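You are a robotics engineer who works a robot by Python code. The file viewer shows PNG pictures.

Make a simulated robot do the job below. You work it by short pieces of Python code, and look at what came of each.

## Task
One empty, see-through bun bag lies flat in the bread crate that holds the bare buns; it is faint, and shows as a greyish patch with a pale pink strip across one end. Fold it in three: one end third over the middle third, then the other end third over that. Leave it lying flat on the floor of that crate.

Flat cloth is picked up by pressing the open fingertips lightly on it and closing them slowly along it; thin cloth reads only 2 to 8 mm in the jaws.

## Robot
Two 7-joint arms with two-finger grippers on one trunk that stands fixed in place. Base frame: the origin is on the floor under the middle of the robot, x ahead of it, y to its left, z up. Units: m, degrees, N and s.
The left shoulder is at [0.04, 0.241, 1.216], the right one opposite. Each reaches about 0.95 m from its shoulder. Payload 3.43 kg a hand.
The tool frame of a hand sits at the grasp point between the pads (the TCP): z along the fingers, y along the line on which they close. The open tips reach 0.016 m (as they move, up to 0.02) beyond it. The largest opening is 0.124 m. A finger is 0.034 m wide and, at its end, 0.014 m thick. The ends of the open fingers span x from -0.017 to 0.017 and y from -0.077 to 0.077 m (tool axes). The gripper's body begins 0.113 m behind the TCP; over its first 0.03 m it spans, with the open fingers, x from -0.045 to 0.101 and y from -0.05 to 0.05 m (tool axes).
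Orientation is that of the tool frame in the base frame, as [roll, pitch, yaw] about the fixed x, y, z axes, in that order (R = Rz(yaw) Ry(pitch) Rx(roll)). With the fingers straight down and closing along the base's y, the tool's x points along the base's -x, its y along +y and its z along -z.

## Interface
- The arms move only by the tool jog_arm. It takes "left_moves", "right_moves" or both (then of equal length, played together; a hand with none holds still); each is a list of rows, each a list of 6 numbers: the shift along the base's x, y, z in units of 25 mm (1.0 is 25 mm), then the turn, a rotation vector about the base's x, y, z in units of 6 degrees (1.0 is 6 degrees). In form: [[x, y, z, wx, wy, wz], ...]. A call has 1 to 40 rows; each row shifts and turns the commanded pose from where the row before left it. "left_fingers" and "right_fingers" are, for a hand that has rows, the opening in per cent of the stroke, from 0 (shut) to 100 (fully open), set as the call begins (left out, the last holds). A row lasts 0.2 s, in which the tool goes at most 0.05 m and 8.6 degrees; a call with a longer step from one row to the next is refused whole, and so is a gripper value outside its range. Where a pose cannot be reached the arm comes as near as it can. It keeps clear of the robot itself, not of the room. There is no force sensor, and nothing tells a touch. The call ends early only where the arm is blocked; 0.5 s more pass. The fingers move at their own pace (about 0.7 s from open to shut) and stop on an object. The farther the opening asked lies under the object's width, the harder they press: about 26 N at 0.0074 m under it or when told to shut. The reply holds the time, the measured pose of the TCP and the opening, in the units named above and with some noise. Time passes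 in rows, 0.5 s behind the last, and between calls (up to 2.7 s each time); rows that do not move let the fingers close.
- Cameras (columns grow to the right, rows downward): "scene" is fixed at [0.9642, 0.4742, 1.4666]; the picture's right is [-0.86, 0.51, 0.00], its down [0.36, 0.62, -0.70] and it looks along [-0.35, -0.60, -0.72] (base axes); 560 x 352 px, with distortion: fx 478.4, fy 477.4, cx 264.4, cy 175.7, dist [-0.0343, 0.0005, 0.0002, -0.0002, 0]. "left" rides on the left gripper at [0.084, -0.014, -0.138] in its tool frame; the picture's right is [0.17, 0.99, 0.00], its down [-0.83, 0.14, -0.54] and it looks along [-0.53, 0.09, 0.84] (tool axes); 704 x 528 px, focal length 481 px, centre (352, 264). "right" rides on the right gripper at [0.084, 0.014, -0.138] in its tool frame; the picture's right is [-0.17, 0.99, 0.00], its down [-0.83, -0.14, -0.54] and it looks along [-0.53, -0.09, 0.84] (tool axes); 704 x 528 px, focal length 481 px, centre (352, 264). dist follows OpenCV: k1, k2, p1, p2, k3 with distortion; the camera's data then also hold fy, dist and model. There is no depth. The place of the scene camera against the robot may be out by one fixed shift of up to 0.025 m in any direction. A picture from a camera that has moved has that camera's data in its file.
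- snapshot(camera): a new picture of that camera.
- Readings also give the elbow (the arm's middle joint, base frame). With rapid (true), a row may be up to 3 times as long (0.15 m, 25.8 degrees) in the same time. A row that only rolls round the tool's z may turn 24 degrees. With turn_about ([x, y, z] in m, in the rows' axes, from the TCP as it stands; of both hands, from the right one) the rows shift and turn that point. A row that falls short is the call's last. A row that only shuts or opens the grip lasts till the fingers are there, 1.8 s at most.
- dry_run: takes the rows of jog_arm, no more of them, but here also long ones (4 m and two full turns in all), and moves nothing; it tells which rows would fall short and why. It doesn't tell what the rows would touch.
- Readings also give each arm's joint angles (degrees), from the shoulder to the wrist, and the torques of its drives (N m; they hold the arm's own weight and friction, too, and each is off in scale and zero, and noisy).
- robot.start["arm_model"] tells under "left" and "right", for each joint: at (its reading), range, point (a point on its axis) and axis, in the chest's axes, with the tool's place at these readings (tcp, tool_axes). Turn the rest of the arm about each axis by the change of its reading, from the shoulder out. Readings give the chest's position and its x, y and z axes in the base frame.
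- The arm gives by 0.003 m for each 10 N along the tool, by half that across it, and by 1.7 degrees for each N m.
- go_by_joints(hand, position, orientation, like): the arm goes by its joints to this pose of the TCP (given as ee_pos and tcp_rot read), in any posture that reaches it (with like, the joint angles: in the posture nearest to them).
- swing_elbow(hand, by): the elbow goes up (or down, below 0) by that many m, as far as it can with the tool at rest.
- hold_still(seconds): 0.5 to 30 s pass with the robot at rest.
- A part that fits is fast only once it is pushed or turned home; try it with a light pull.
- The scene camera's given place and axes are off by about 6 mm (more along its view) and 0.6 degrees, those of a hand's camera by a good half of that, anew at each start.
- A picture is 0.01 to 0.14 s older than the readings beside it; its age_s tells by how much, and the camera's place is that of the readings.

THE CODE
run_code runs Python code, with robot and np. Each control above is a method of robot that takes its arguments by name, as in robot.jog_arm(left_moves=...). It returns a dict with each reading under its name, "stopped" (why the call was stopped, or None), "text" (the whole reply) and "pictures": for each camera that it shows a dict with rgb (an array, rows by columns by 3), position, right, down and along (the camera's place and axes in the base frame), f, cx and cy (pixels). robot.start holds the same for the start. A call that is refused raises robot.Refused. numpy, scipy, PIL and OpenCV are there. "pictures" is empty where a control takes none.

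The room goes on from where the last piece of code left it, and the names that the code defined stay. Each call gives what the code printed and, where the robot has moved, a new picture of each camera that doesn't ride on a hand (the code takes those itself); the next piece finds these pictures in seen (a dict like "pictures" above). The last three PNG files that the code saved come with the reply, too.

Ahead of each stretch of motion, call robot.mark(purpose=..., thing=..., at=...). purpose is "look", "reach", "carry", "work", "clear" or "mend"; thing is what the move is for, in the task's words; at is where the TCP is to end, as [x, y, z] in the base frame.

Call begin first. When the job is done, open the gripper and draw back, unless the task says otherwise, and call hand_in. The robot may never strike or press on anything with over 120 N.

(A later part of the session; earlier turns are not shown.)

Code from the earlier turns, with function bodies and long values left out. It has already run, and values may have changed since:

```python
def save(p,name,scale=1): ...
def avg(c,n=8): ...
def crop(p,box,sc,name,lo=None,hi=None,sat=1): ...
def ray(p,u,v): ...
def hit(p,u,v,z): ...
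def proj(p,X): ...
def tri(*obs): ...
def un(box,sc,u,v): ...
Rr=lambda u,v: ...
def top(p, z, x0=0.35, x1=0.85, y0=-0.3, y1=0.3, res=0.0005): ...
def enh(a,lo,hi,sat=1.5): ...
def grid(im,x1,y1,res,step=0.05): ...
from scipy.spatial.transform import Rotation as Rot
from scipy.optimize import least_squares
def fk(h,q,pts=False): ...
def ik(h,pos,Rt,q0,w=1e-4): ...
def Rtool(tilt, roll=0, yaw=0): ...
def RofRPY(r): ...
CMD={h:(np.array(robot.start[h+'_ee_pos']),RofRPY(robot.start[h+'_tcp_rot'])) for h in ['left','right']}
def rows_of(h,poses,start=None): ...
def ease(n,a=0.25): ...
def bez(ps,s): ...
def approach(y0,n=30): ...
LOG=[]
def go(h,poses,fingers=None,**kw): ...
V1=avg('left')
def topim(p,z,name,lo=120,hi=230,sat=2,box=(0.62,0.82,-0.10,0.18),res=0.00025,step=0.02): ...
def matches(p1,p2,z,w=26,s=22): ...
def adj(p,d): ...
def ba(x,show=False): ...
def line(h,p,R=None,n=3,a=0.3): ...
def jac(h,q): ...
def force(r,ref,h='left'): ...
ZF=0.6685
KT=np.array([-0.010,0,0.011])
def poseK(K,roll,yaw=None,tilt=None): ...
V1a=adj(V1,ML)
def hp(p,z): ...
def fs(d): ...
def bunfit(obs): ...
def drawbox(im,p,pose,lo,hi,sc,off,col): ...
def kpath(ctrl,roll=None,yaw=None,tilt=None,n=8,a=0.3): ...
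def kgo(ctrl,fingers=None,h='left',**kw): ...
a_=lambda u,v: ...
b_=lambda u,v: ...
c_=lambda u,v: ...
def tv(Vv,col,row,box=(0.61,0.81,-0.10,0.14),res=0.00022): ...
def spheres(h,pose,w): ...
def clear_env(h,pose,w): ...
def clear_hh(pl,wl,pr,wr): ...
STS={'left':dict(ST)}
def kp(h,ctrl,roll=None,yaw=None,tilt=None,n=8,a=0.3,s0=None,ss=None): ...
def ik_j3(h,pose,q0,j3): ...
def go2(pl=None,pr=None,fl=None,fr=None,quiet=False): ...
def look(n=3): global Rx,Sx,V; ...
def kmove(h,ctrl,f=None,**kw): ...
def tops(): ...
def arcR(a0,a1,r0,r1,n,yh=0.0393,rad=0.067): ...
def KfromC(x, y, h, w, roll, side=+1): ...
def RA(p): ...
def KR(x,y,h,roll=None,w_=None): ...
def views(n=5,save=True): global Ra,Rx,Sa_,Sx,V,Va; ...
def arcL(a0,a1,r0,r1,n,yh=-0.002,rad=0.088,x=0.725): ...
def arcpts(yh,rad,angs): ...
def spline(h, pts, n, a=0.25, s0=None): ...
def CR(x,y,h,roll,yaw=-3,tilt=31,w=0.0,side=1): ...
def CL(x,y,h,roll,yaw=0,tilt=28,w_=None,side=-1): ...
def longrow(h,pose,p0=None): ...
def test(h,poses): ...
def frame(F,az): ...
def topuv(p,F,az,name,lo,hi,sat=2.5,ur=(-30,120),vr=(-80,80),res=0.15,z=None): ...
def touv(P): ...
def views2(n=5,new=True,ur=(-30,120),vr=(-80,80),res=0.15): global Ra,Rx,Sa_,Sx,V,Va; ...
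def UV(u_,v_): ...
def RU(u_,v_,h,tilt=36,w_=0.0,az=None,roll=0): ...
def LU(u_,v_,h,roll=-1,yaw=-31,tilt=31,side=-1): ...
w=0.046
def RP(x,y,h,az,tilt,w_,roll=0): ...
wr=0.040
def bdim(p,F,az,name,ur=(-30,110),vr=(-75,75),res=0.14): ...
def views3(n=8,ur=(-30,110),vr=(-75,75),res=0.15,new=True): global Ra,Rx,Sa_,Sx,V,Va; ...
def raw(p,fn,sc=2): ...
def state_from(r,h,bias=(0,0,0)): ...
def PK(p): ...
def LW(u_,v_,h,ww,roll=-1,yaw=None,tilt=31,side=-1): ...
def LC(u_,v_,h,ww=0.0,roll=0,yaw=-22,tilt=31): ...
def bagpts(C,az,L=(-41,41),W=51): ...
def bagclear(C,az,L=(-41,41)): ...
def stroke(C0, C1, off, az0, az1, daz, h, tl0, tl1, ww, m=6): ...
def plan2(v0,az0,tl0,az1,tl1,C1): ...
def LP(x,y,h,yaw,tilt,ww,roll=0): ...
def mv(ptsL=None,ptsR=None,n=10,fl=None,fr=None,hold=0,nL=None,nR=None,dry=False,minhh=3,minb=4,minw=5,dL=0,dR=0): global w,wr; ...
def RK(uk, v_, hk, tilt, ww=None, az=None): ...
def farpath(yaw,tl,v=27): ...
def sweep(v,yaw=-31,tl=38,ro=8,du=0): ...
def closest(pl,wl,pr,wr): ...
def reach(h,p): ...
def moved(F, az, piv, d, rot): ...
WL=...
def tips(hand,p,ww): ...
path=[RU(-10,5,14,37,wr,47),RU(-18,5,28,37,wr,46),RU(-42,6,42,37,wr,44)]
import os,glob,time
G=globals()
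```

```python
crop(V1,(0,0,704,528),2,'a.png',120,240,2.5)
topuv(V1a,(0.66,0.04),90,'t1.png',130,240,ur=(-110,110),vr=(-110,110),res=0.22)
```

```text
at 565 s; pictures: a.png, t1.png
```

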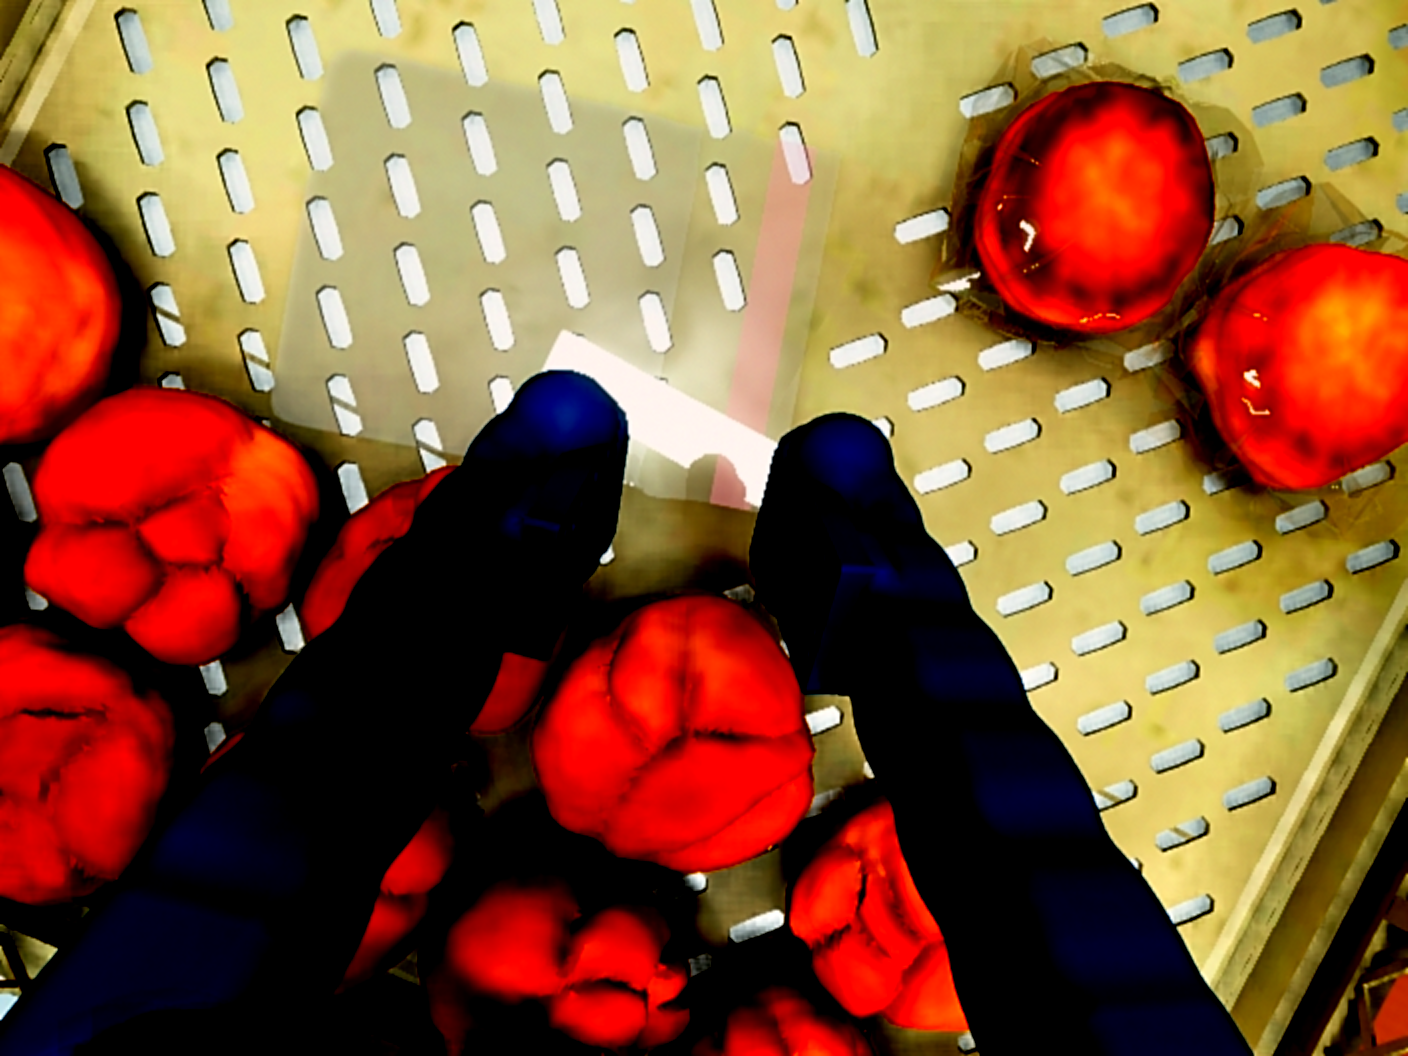

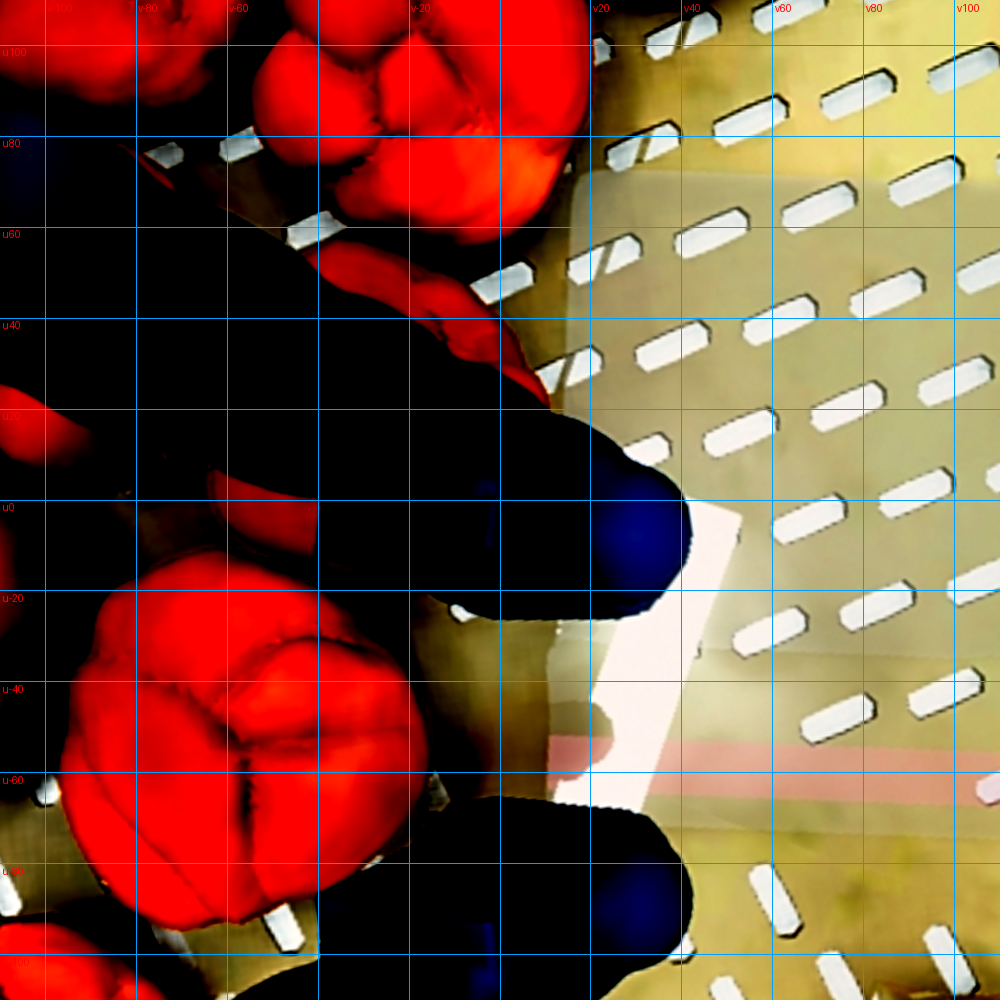

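```python
def LB(u_,v_,h,yaw=62,roll=30,tilt=0,ww=0.0):
    # left hand, level fingertip bar: centre of the lower finger's end at (u,v), its underside at h (commanded)
    p=(0.73,0.02,0.70,roll,yaw,tilt); c,r_=spheres('left',PK(p),ww); i=1 if c[1,2]<c[22,2] else 22
    t=UV(u_,v_); d=np.array([t[0],t[1],ZF+h/1000+0.0085])-c[i]
    return (p[0]+d[0],p[1]+d[1],p[2]+d[2],roll,yaw,tilt)
for roll in (25,30,35,40):
  for (u_,v_,h) in [(12,30,55),(13,38,-1),(5,5,-1),(-4,-30,-1)]:
    p=LB(u_,v_,h,62,roll); print(roll,(u_,v_,h),reach('left',p)[:70],clear_env('left',PK(p),0),closest(PK(p),0,CMD['right'],wr))
print(tips('left',CMD['left'],w))
```

```text
25 (12, 30, 55) (row 2: the arm is stretched; short by 0.003 m and 3.0 degrees; anothe (70, 52, np.float64(55.0)) (7, [-29.0, -11.0, 191.0], [-59.0, 19.0, 221.0])
25 (13, 38, -1) (row 2: joint 7 at its end (1 is at the shoulder); short by 0.004 m an (49, 46, np.float64(-1.0)) (11, [-5.0, -10.0, 70.0], [-26.0, -28.0, 57.0])
25 (5, 5, -1) (row 2: the arm is stretched; short by 0.002 m and 4.0 degrees; anothe (34, 41, np.float64(-1.0)) (-3, [-11.0, -34.0, 58.0], [-26.0, -28.0, 57.0])
25 (-4, -30, -1) (row 3: the arm is stretched; short by 0.003 m and 6.0 degrees; anothe (7, 36, np.float64(-1.0)) (1, [-8.0, -23.0, 66.0], [-26.0, -28.0, 57.0])
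30 (12, 30, 55) (row 2: the arm is stretched; short by 0.004 m and 3.0 degrees; anothe (71, 48, np.float64(55.0)) (15, [-32.0, -22.0, 186.0], [-59.0, 19.0, 221.0])
30 (13, 38, -1) (row 2: joint 7 at its end (1 is at the shoulder); short by 0.004 m an (49, 44, np.float64(-1.0)) (6, [-6.0, -15.0, 65.0], [-26.0, -28.0, 57.0])
30 (5, 5, -1) (row 2: the arm is stretched; short by 0.002 m and 4.0 degrees; anothe (28, 39, np.float64(-1.0)) (-2, [-12.0, -38.0, 55.0], [-26.0, -28.0, 57.0])
30 (-4, -30, -1) (row 3: the arm is stretched; short by 0.001 m and 3.0 degrees; anothe (3, 35, np.float64(-1.0)) (-1, [-9.0, -24.0, 52.0], [-26.0, -28.0, 57.0])
35 (12, 30, 55) (row 2: the arm is stretched; short by 0.003 m and 4.0 degrees; anothe (72, 44, np.float64(55.0)) (19, [3.0, 32.0, 64.0], [-30.0, 42.0, 57.0])
35 (13, 38, -1) (row 2: joint 7 at its end (1 is at the shoulder); short by 0.004 m an (44, 43, np.float64(-1.0)) (1, [-10.0, -30.0, 69.0], [-26.0, -28.0, 57.0])
35 (5, 5, -1) (row 3: the arm is stretched; short by 0.007 m and 12.0 degrees; anoth (22, 38, np.float64(-1.0)) (1, [-13.0, -42.0, 50.0], [-26.0, -28.0, 57.0])
35 (-4, -30, -1) (row 4: the arm is stretched; short by 0.006 m and 9.0 degrees; anothe (-1, 25, np.float64(-1.0)) (-2, [-10.0, -28.0, 53.0], [-26.0, -28.0, 57.0])
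40 (12, 30, 55) (row 3: the arm is stretched; short by 0.01 m and 12.0 degrees; anothe (73, 41, np.float64(55.0)) (19, [3.0, 32.0, 64.0], [-30.0, 42.0, 57.0])
40 (13, 38, -1) (row 2: joint 7 at its end (1 is at the shoulder); short by 0.004 m an (34, 41, np.float64(-1.0)) (-2, [-11.0, -35.0, 62.0], [-26.0, -28.0, 57.0])
40 (5, 5, -1) (row 2: the arm is stretched; short by 0.002 m and 4.0 degrees; anothe (15, 30, np.float64(-1.0)) (5, [-14.0, -46.0, 46.0], [-26.0, -28.0, 57.0])
40 (-4, -30, -1) ok (-6, 4, np.float64(-1.0)) (-3, [-11.0, -32.0, 52.0], [-26.0, -28.0, 57.0])
[[114.5, -7.4, 11.4], [118.7, 6.9, 21.5], [22.4, 22.6, 7.2], [26.6, 36.9, 17.2]]
at 565 s; pictures: scene
```

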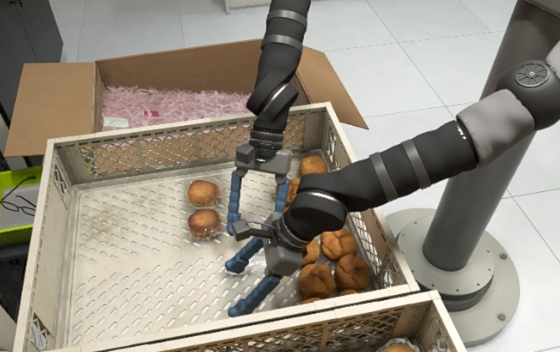

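```python
from scipy.spatial.transform import Slerp
def ryt(R,g): return least_squares(lambda x: Rot.from_matrix(Rtool(x[2],x[0],x[1])@R.T).as_rotvec(),g).x
def blend(p0,p1,fr):
    R0=PK(p0)[1];R1=PK(p1)[1]; sl=Slerp([0,1],Rot.from_matrix([R0,R1])); return sl(fr).as_matrix()
def withR(tcp,R,g):
    a=ryt(R,g); K=np.array(tcp)+R@KT; return (K[0],K[1],K[2],a[0],a[1],a[2])
s=STS['left']; p0=(*s['K'],s['roll'],s['yaw'],s['tilt'])
p1=LB(14,28,50,65,36)
T0=PK(p0)[0];T1=PK(p1)[0]
pts=[LW(23.5,21,16,WL,-2.5,-23,34),LW(25,19,34,WL,-2.5,-20,34)]
pa=pts[-1];Ta=PK(pa)[0]
for f,up in ((0.25,0.014),(0.5,0.016),(0.75,0.010)):
    pts.append(withR(Ta+(T1-Ta)*f+np.array([0,0,up]),blend(pa,p1,f),[10,20,20]))
pts.append(p1)
for p in pts: print(np.round(p,3))
mv(pts,None,n=20,dry=True,fl=0)
pl,_=spline('left',pts,20)
for (u_,v_,ro) in [(13,38,38),(13,38,36),(5,8,33),(-1,-15,30),(-4,-30,27),(-4,-30,24)]:
    q=LB(u_,v_,-1,65,ro); ps,_=spline('left',[q],6,s0=dict(K=np.array(p1[:3]),roll=p1[3],yaw=p1[4],tilt=p1[5]))
    t=robot.dry_run(left_moves=rows_of('left',pl+ps))['text']; print((u_,v_,ro),t[:150],clear_env('left',PK(q),0),closest(PK(q),0,CMD['right'],wr))
```

```text
[  0.777   0.07    0.689  -2.5   -23.     34.   ]
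[  0.774   0.073   0.707  -2.5   -20.     34.   ]
[ 0.769  0.055  0.725 10.662 -2.463 32.179]
[ 0.765  0.036  0.733 22.592 16.705 26.063]
[7.6200e-01 1.9000e-02 7.3400e-01 3.1681e+01 3.9117e+01 1.5149e+01]
[7.6e-01 2.0e-03 7.3e-01 3.6e+01 6.5e+01 0.0e+00]
clear bunL,wallL,bunR,wallR [ 60  39  27 115] hh 21 step 10 7.7 | every row is in reach | OK
(13, 38, 38) every row is in reach (38, 46, np.float64(-1.0)) (-5, [-15.0, -32.0, 65.0], [-26.0, -28.0, 57.0])
(13, 38, 36) every row is in reach (42, 47, np.float64(-1.0)) (-3, [-14.0, -30.0, 68.0], [-26.0, -28.0, 57.0])
(5, 8, 33) every row is in reach (26, 44, np.float64(-1.0)) (-5, [-15.0, -37.0, 52.0], [-26.0, -28.0, 57.0])
(-1, -15, 30) every row is in reach (13, 41, np.float64(-1.0)) (6, [-17.0, -48.0, 44.0], [-26.0, -28.0, 57.0])
(-4, -30, 27) every row is in reach (5, 39, np.float64(-1.0)) (1, [-9.0, -24.0, 66.0], [-26.0, -28.0, 57.0])
(-4, -30, 24) every row is in reach (7, 40, np.float64(-1.0)) (2, [-8.0, -22.0, 66.0], [-26.0, -28.0, 57.0])
at 565 s; pictures: scene
```

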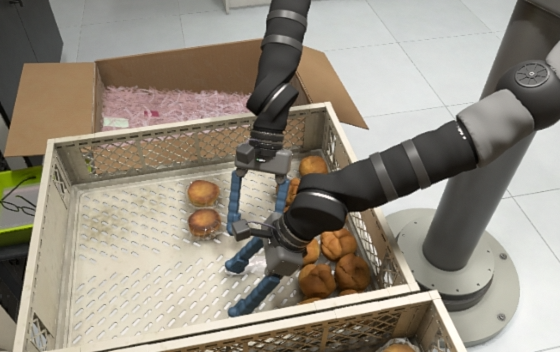

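```python
robot.mark(purpose='reach',thing='folded bun bag (to smooth it with the level fingertip edge)',at=list(p1[:3]))
r=mv(pts[:2],None,n=5)
if r is not None:
    r=mv(pts[2:],[RU(-70,6,62,36,wr,42)],n=17,nR=10,fl=0)
views2(6,True,(-40,55),(-65,65),0.13)
```

```text
clear bunL,wallL,bunR,wallR [ 62  36  27 115] hh 25 step 8 1.4 | every row is in reach | OK
t 565.9 stopped None
  left K [0.7725 0.0758 0.7106] err [-1.7  2.6  4. ] rot [ 0.4 -0.1  0.7] open 0.0796 q [69, 7, -103, 40, 77, -38, -141] F [-5.1 -0.4  1.6]
  right K [ 0.7021 -0.0117  0.7131] err [-1.4  0.8  0.6] rot [ 0.1 -0.1  1. ] open 0.0534 q [76, 12, -121, 57, -91, 20, -1] F [-7.6  0.5  3.2]
clear bunL,wallL,bunR,wallR [ 71  37  28 107] hh 33 step 6 7.2 | every row is in reach | OK
t 569.7 stopped None
  left K [0.7572 0.0041 0.7344] err [-3.1  2.3  4. ] rot [-0.1  0.4 -0. ] open 0.0001 q [66, 8, -93, 46, 72, -42, -52] F [-5.3  1.2  2.2]
  right K [ 0.6854 -0.032   0.7317] err [ 0.7  1.4 -0.8] rot [ 0.2 -0.1  0.9] open 0.0534 q [81, 17, -124, 68, -106, 21, 18] F [-10.1  -0.4   5.5]
cams uvh L [ 70.9 -87.  176.1] R [-82.6  18.  240.5] S [ 496.8 -137.3  785. ]
at 570 s; pictures: scene, t1.png, t2.png, t3.png
```

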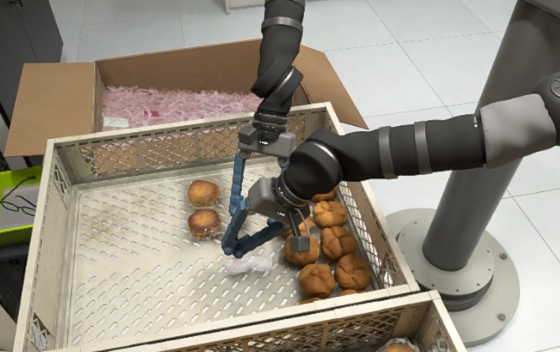

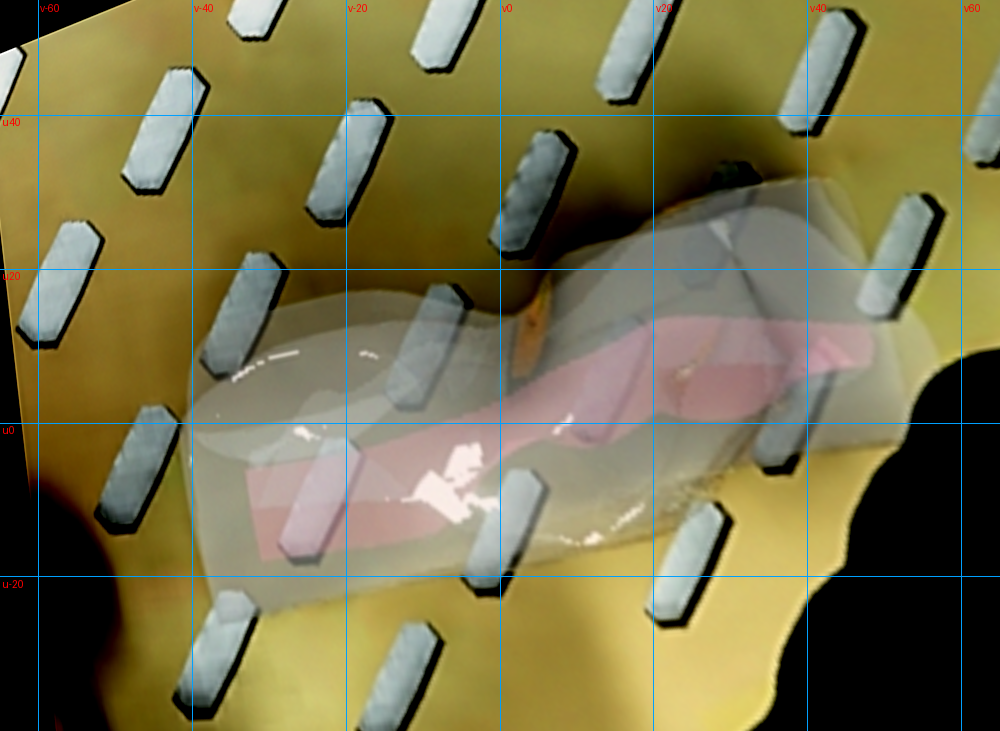

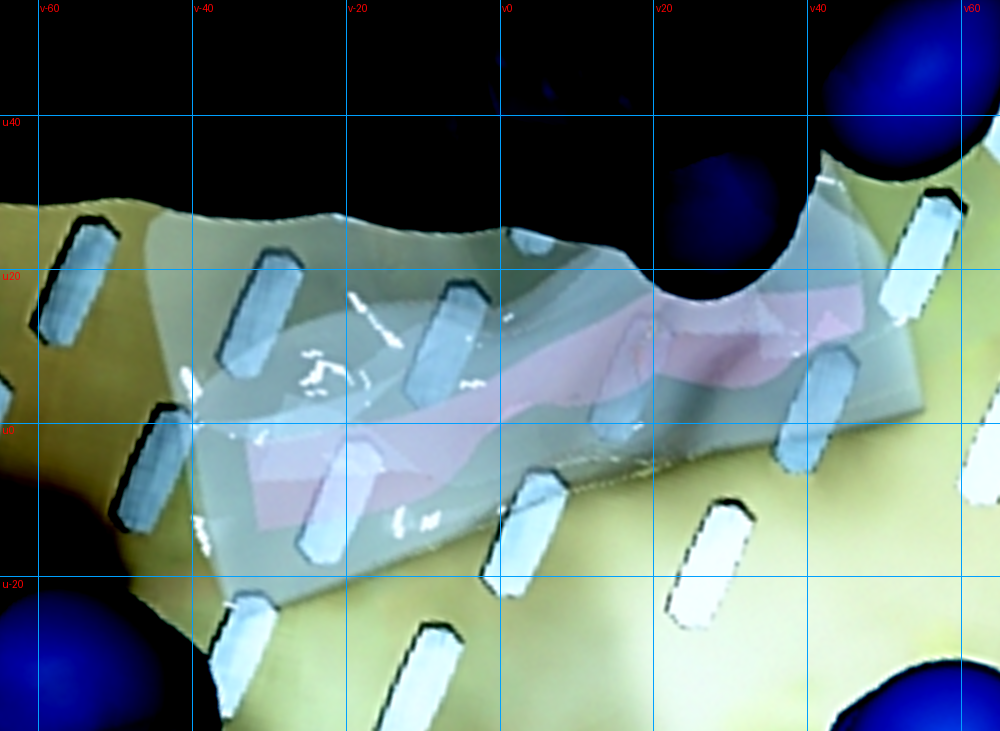

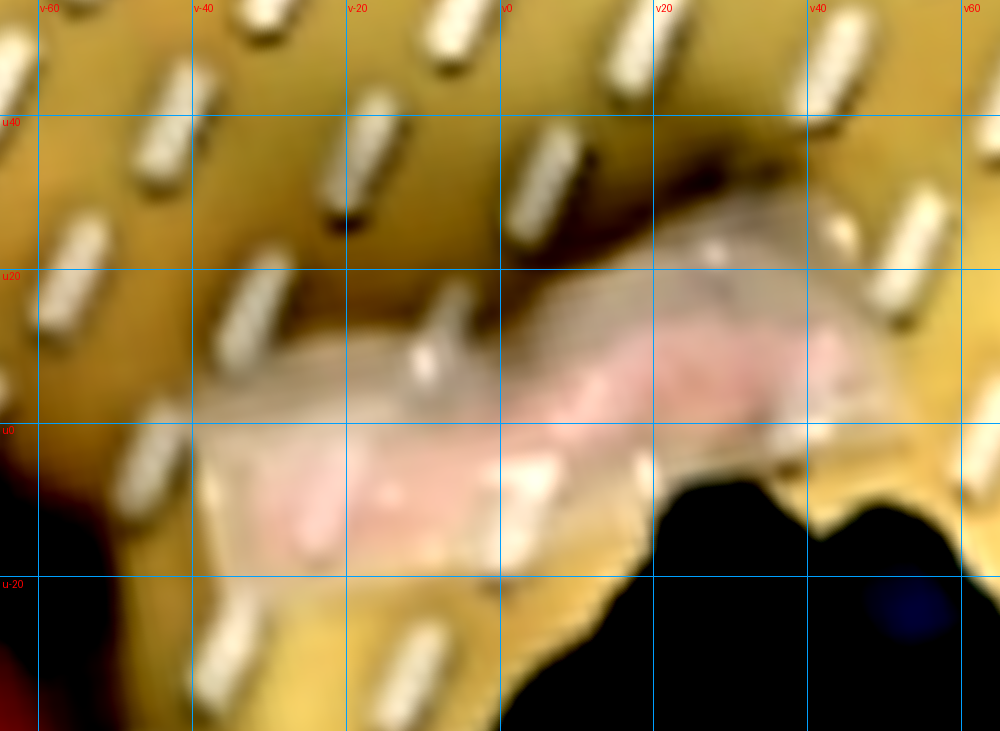

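```python
YB=64
a=[LB(13,31,22,YB,36),LB(14,31,-2,YB,36)]
robot.mark(purpose='work',thing='folded bun bag (press it flat)',at=list(a[-1][:3]))
r=mv(a,None,n=9)
if r is not None:
    print(tips('left',(np.array(r['left_ee_pos']),RofRPY(r['left_tcp_rot'])),0))
    views2(4,True,(-40,55),(-65,65),0.13)
```

```text
clear bunL,wallL,bunR,wallR [ 37  42  34 107] hh 13 step 8 0.3 | every row is in reach | OK
t 571.7 stopped None
  left K [0.7583 0.0032 0.6819] err [-4.   3.4  3.5] rot [-0.1  0.4  0.2] open 0.0001 q [61, 0, -90, 28, 78, -34, -71] F [-8.8  3.   6.9]
  right K [ 0.6854 -0.0321  0.7318] err [ 0.7  1.3 -0.7] rot [ 0.2 -0.1  0.9] open 0.0534 q [81, 17, -124, 68, -106, 21, 18] F [-10.2  -0.5   5.5]
[[5.1, 28.2, 10.1], [22.4, 23.2, 10.0], [9.0, 41.4, 20.0], [26.3, 36.4, 19.9]]
cams uvh L [ 72.7 -83.1 123.8] R [-82.6  18.  240.5] S [ 496.8 -137.3  785. ]
at 572 s; pictures: scene, t1.png, t2.png, t3.png
```

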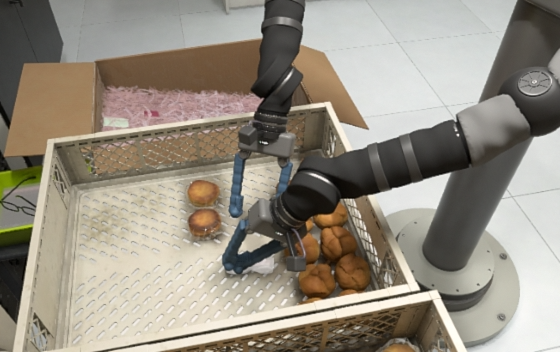

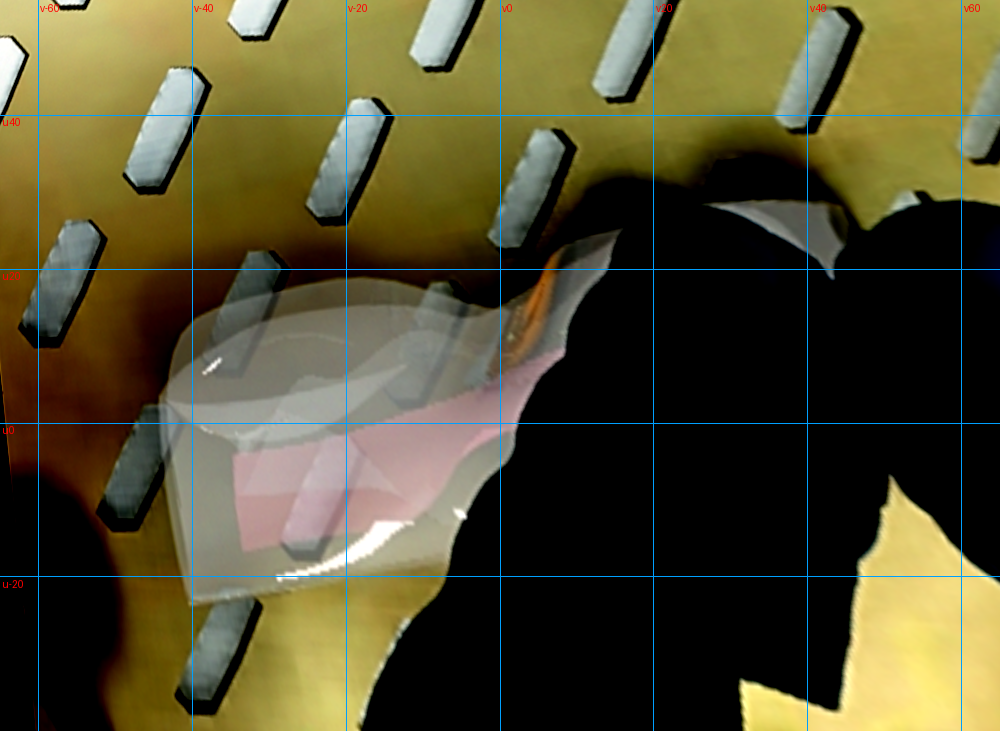

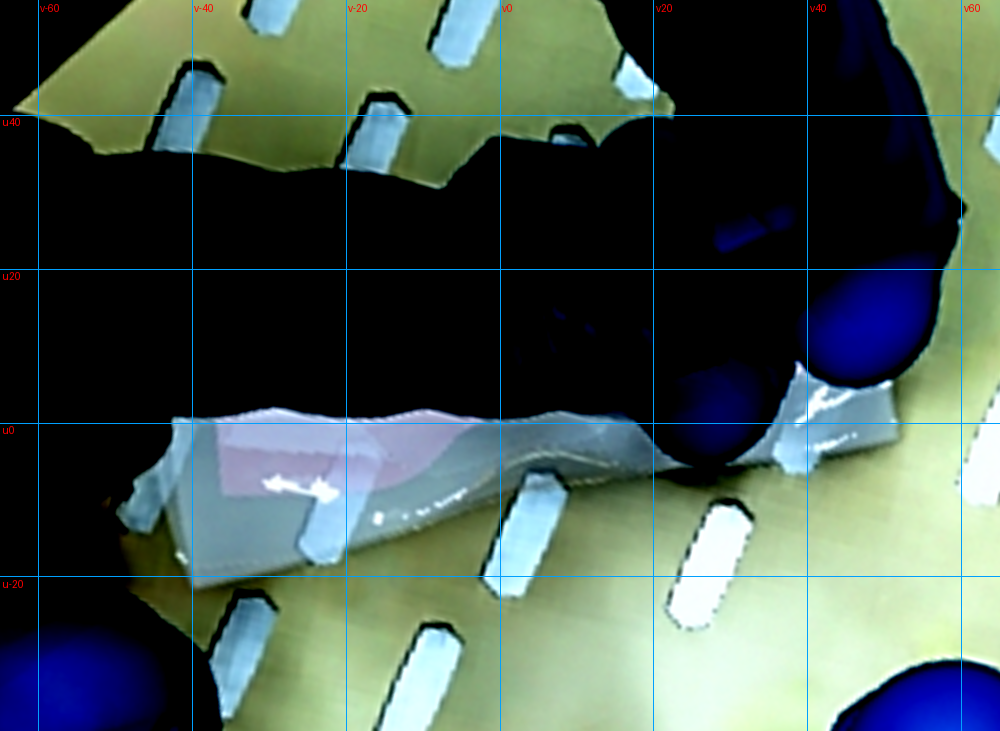

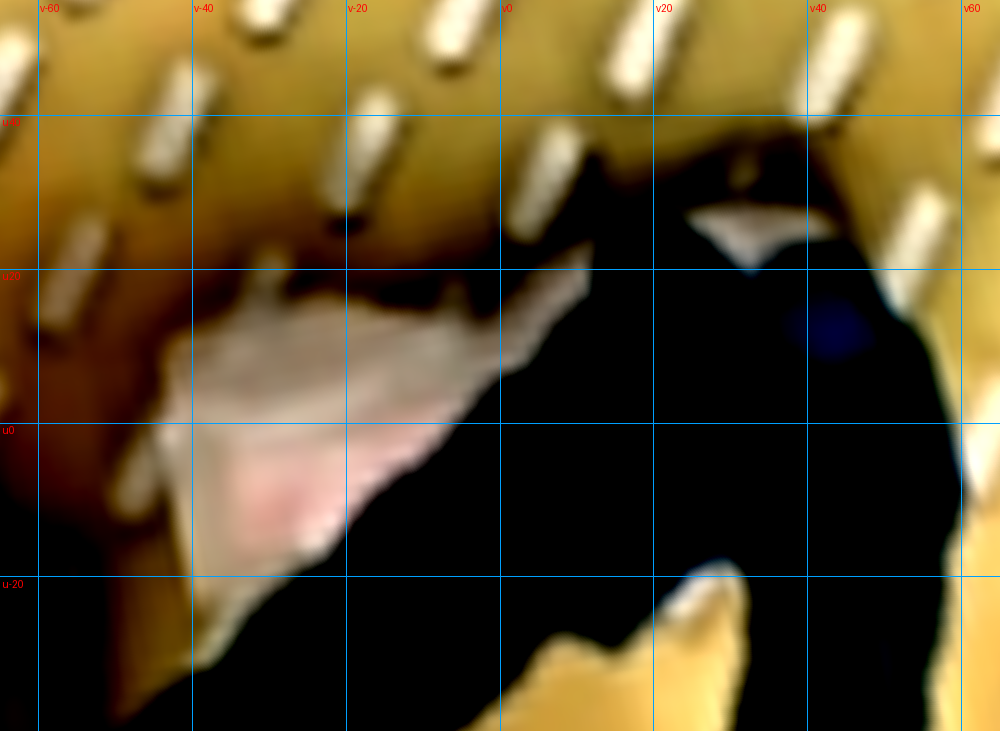

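```python
a=[LB(13.5,29,16,YB,35.5),LB(10,14,26,YB,34),LB(8,4,16,YB,32),LB(9,3,-3.5,YB,32)]
robot.mark(purpose='work',thing='folded bun bag (press it flat)',at=list(a[-1][:3]))
r=mv(a,None,n=14)
if r is not None:
    print(tips('left',(np.array(r['left_ee_pos']),RofRPY(r['left_tcp_rot'])),0))
    views2(4,True,(-40,55),(-65,65),0.13)
```

```text
clear bunL,wallL,bunR,wallR [ 24  37  34 107] hh 14 step 7 1.0 | every row is in reach | OK
t 574.8 stopped None
  left K [0.736  0.0185 0.6793] err [-2.4  3.7  3. ] rot [ 0.1  0.2 -0.1] open 0.0001 q [62, 6, -94, 40, 76, -40, -60] F [-5.9  1.8  5.5]
  right K [ 0.6854 -0.032   0.7318] err [ 0.7  1.4 -0.7] rot [ 0.2 -0.1  0.9] open 0.0534 q [81, 17, -124, 68, -106, 21, 18] F [-9.9 -0.2  5.3]
[[1.5, 1.2, 8.0], [18.8, -3.8, 8.0], [5.5, 15.1, 16.9], [22.8, 10.1, 16.9]]
cams uvh L [  71.7 -102.9  128.4] R [-82.6  18.  240.6] S [ 496.8 -137.3  785. ]
at 575 s; pictures: scene, t1.png, t2.png, t3.png
```

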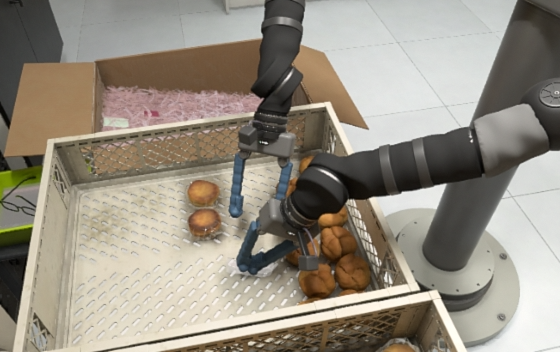

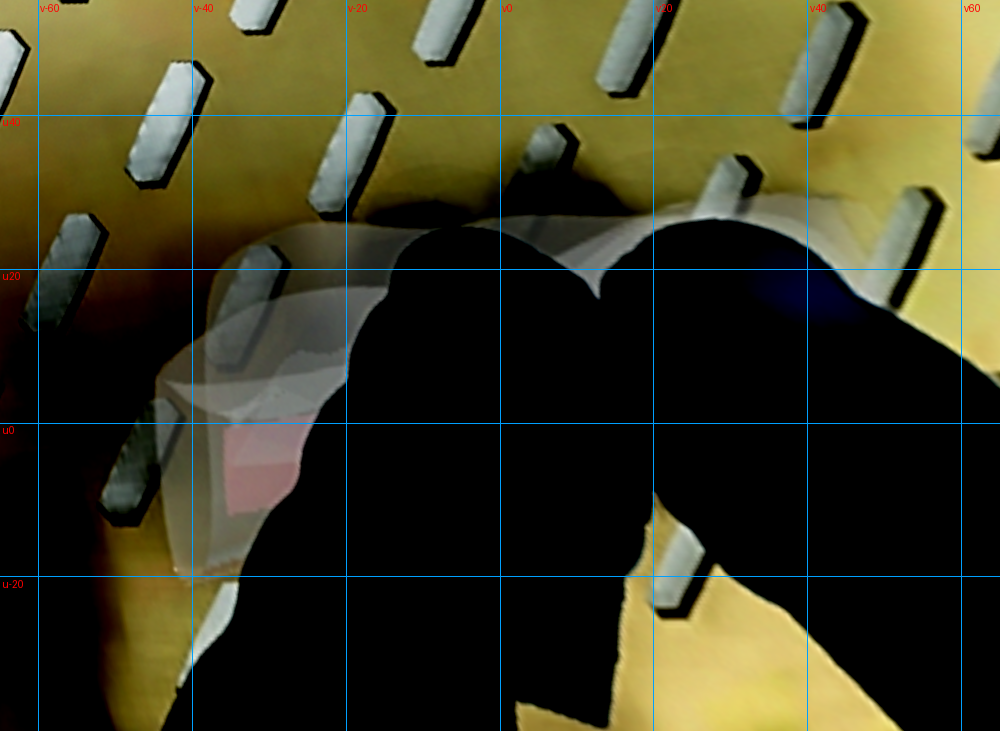

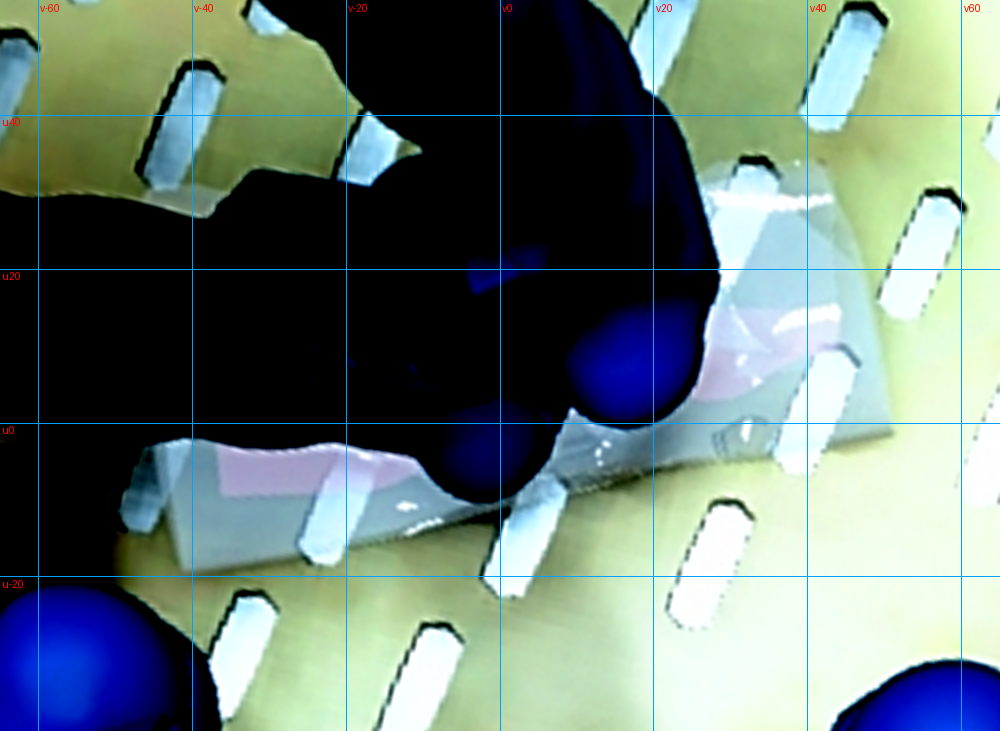

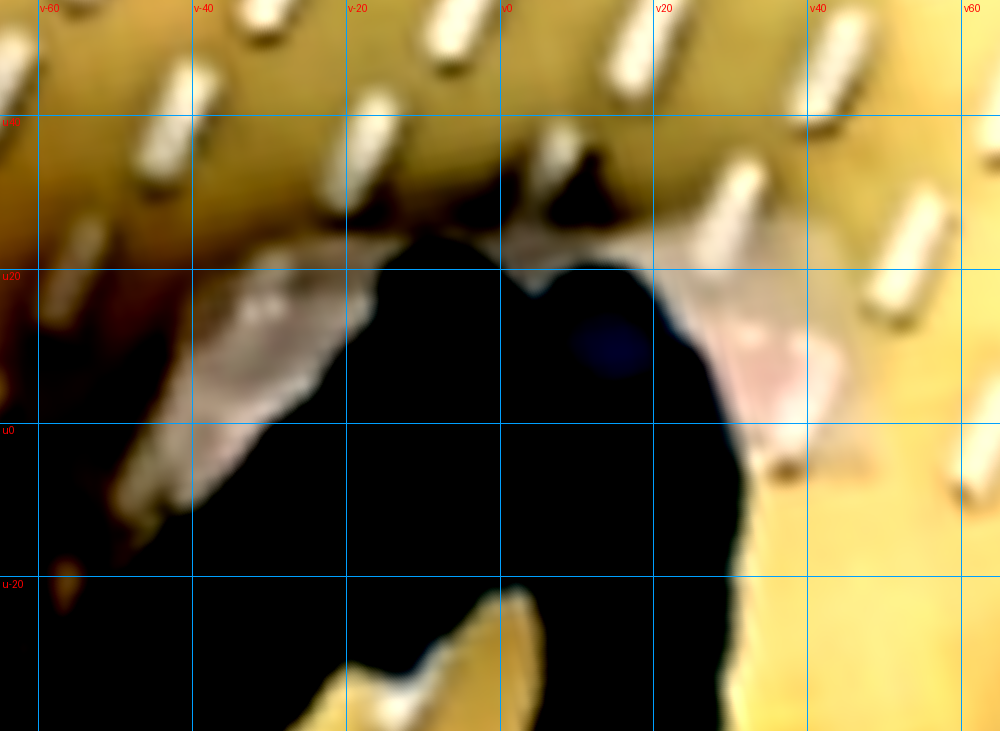

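```python
a=[LB(9,3,-7,YB,32)]
r=mv(a,None,n=3)
if r is not None:
    print(tips('left',(np.array(r['left_ee_pos']),RofRPY(r['left_tcp_rot'])),0))
    Vq=avg('left',3); raw(Vq,'a.png',2)
```

```text
clear bunL,wallL,bunR,wallR [ 22  37  34 107] hh 15 step 2 0.0 | every row is in reach | OK
t 575.9 stopped None
  left K [0.7366 0.0171 0.6779] err [-1.8  2.3  5.1] rot [ 0.   0.1 -0.1] open 0.0001 q [62, 5, -94, 39, 76, -40, -61] F [-5.3  1.9  9.5]
  right K [ 0.6851 -0.032   0.7319] err [ 0.4  1.4 -0.6] rot [ 0.2 -0.1  0.9] open 0.0534 q [81, 17, -124, 68, -106, 21, 18] F [-9.   0.6  3.5]
[[0.9, 2.6, 6.6], [18.2, -2.4, 6.6], [4.9, 16.5, 15.6], [22.2, 11.5, 15.6]]
at 576 s; pictures: scene, a.png
```

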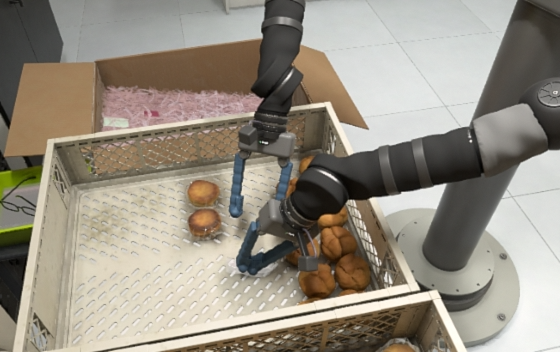

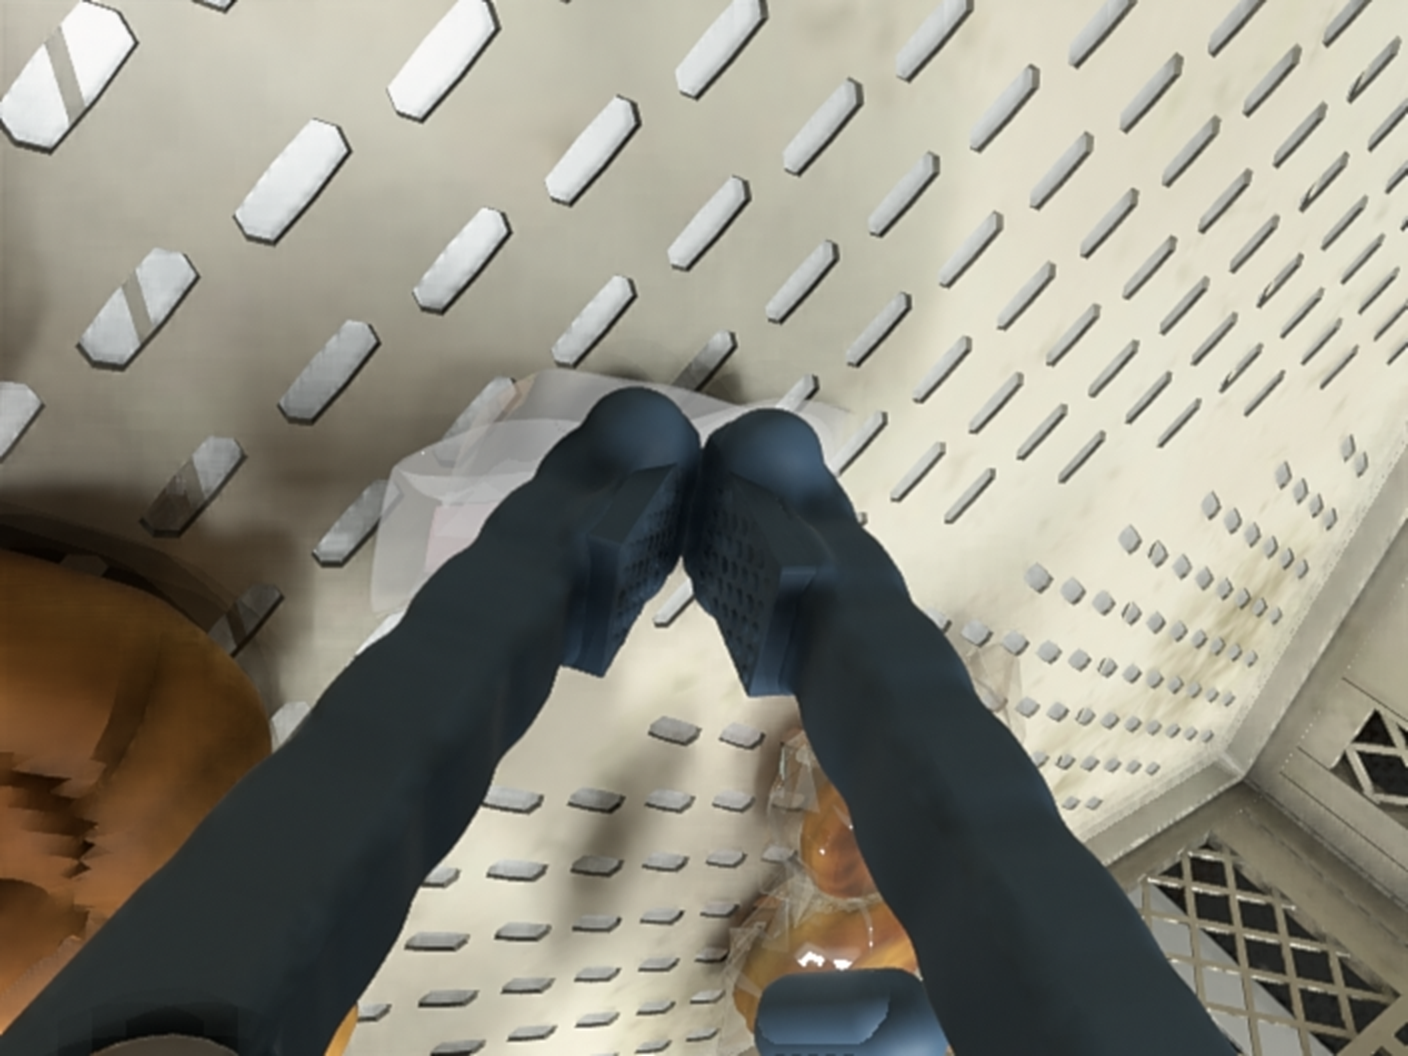

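```python
a=[LB(9,2,12,YB,31.5),LB(7,-12,25,YB,29),LB(4,-24,16,YB,26.5),LB(4.5,-24,-6.5,YB,26.5)]
robot.mark(purpose='work',thing='folded bun bag (press it flat)',at=list(a[-1][:3]))
r=mv(a,None,n=14,minb=6)
if r is not None:
    print(tips('left',(np.array(r['left_ee_pos']),RofRPY(r['left_tcp_rot'])),0))
    views2(4,True,(-40,55),(-65,65),0.13)
```

```text
clear bunL,wallL,bunR,wallR [ 10  32  34 107] hh 16 step 8 1.4 | every row is in reach | OK
t 579.0 stopped None
  left K [0.7143 0.0305 0.6776] err [-1.2  1.1  5.1] rot [-0. -0. -0.] open 0.0001 q [63, 8, -93, 45, 78, -48, -57] F [-2.9  1.2  7.6]
  right K [ 0.6851 -0.032   0.7322] err [ 0.4  1.4 -0.3] rot [ 0.1 -0.1  0.9] open 0.0534 q [81, 17, -124, 68, -106, 21, 18] F [-10.4  -0.3   5.5]
[[-4.1, -23.2, 7.1], [13.2, -28.1, 7.1], [0.1, -8.5, 14.6], [17.4, -13.5, 14.6]]
cams uvh L [  69.5 -118.   135.8] R [-82.9  17.7 240.9] S [ 496.8 -137.3  785. ]
at 579 s; pictures: scene, t1.png, t2.png, t3.png
```

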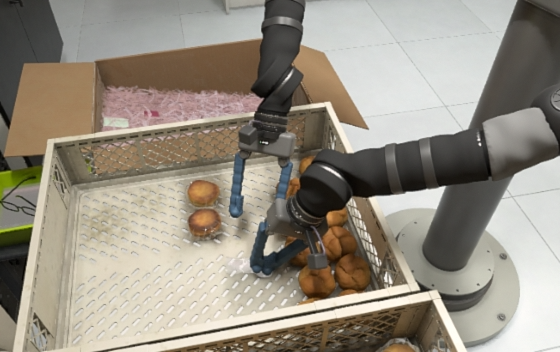

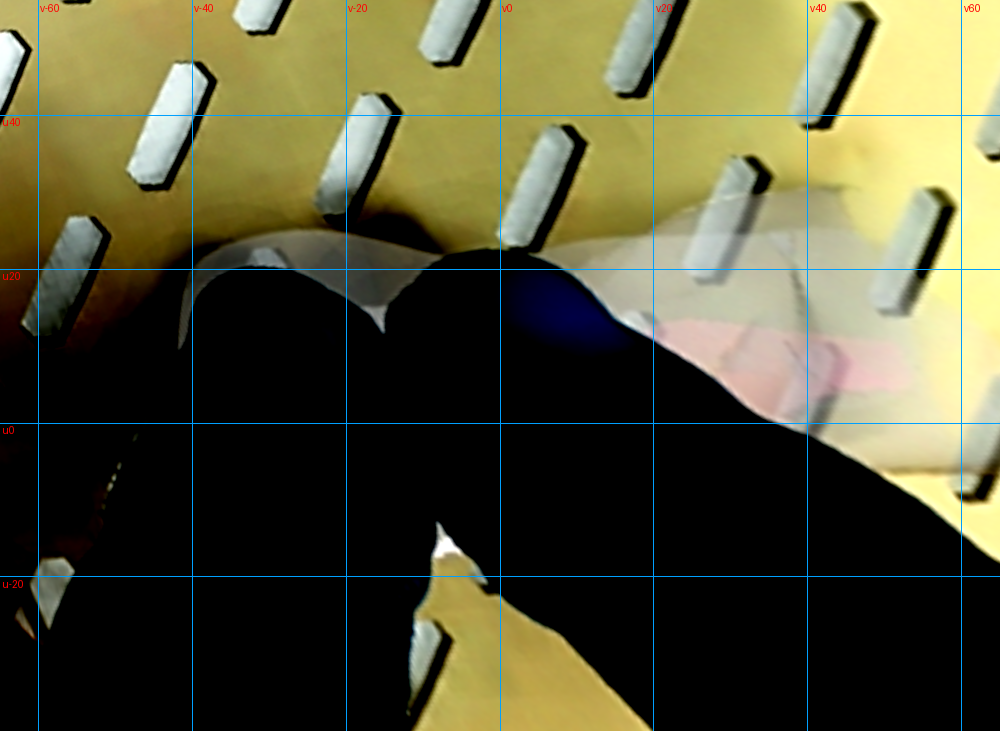

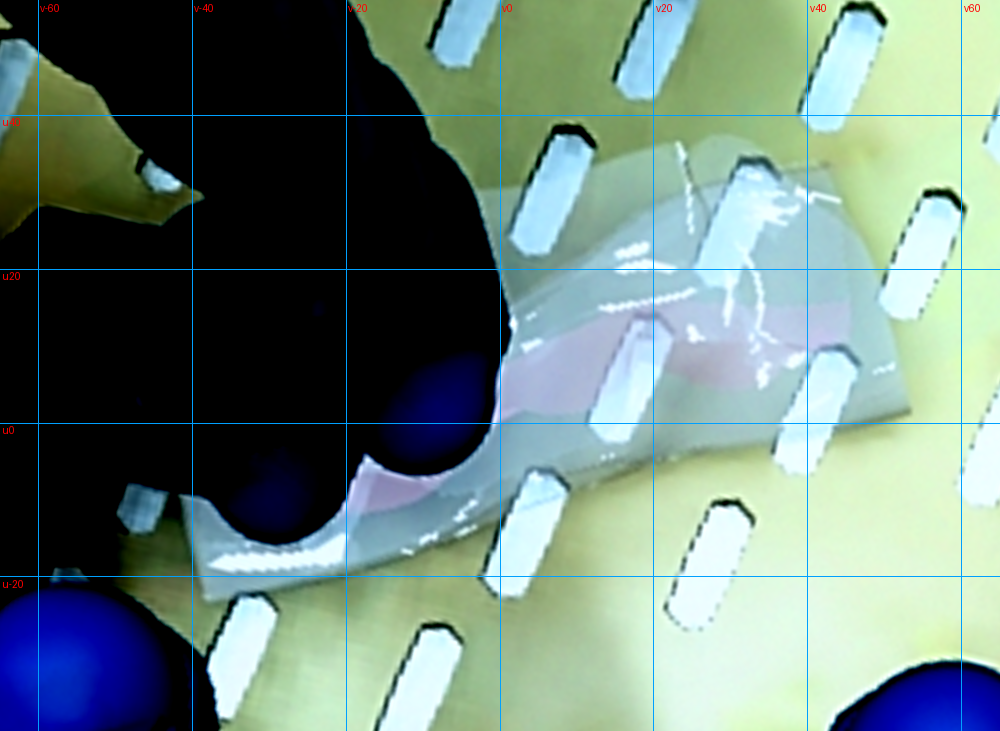

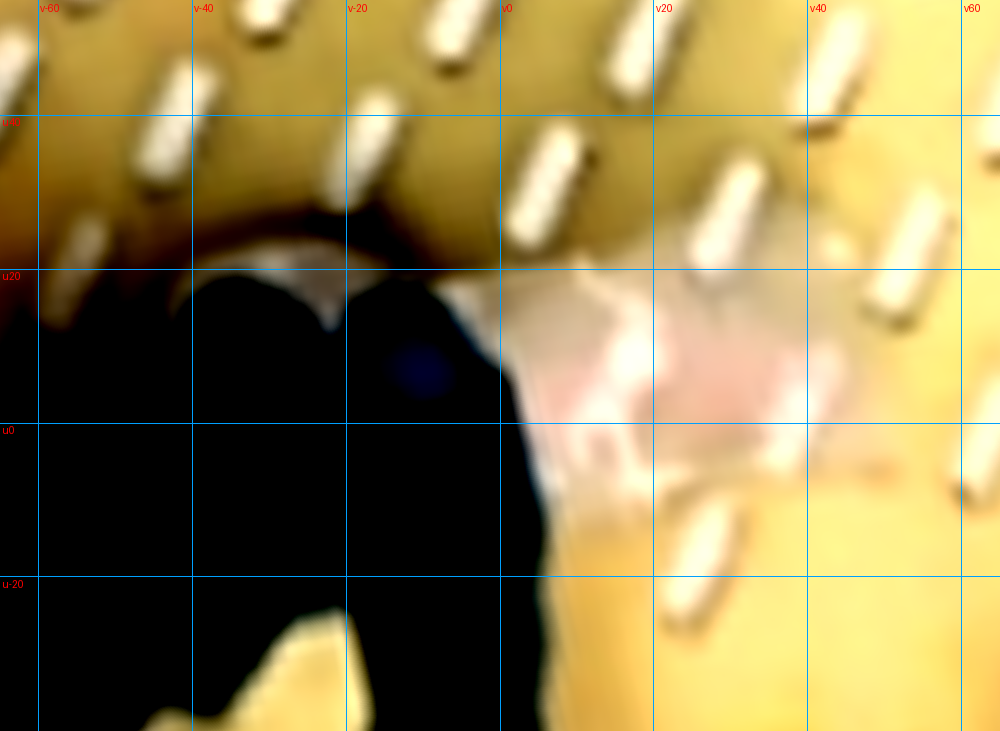

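```python
a=[LB(5,-23,14,YB,27),LB(10,0,45,YB,32),LB(21,32,64,YB,38)]
robot.mark(purpose='clear',thing='folded bun bag',at=list(a[-1][:3]))
r=mv(a,None,n=12,minb=6)
if r is not None:
    views2(8,True,(-40,55),(-65,65),0.13)
```

```text
clear bunL,wallL,bunR,wallR [ 11  32  34 107] hh 26 step 11 1.7 | every row is in reach | OK
t 581.9 stopped None
  left K [0.765  0.0073 0.7464] err [-2.6  3.   1.8] rot [-0.1  0.5  0.1] open 0.0001 q [67, 9, -93, 48, 71, -40, -53] F [-7.1  2.4  3.6]
  right K [ 0.6852 -0.032   0.732 ] err [ 0.5  1.4 -0.5] rot [ 0.2 -0.1  0.9] open 0.0534 q [81, 17, -124, 68, -106, 21, 18] F [-10.7  -0.6   6.2]
cams uvh L [ 79.6 -86.3 186.8] R [-82.7  17.9 240.7] S [ 496.8 -137.3  785. ]
at 582 s; pictures: scene, t1.png, t2.png, t3.png
```

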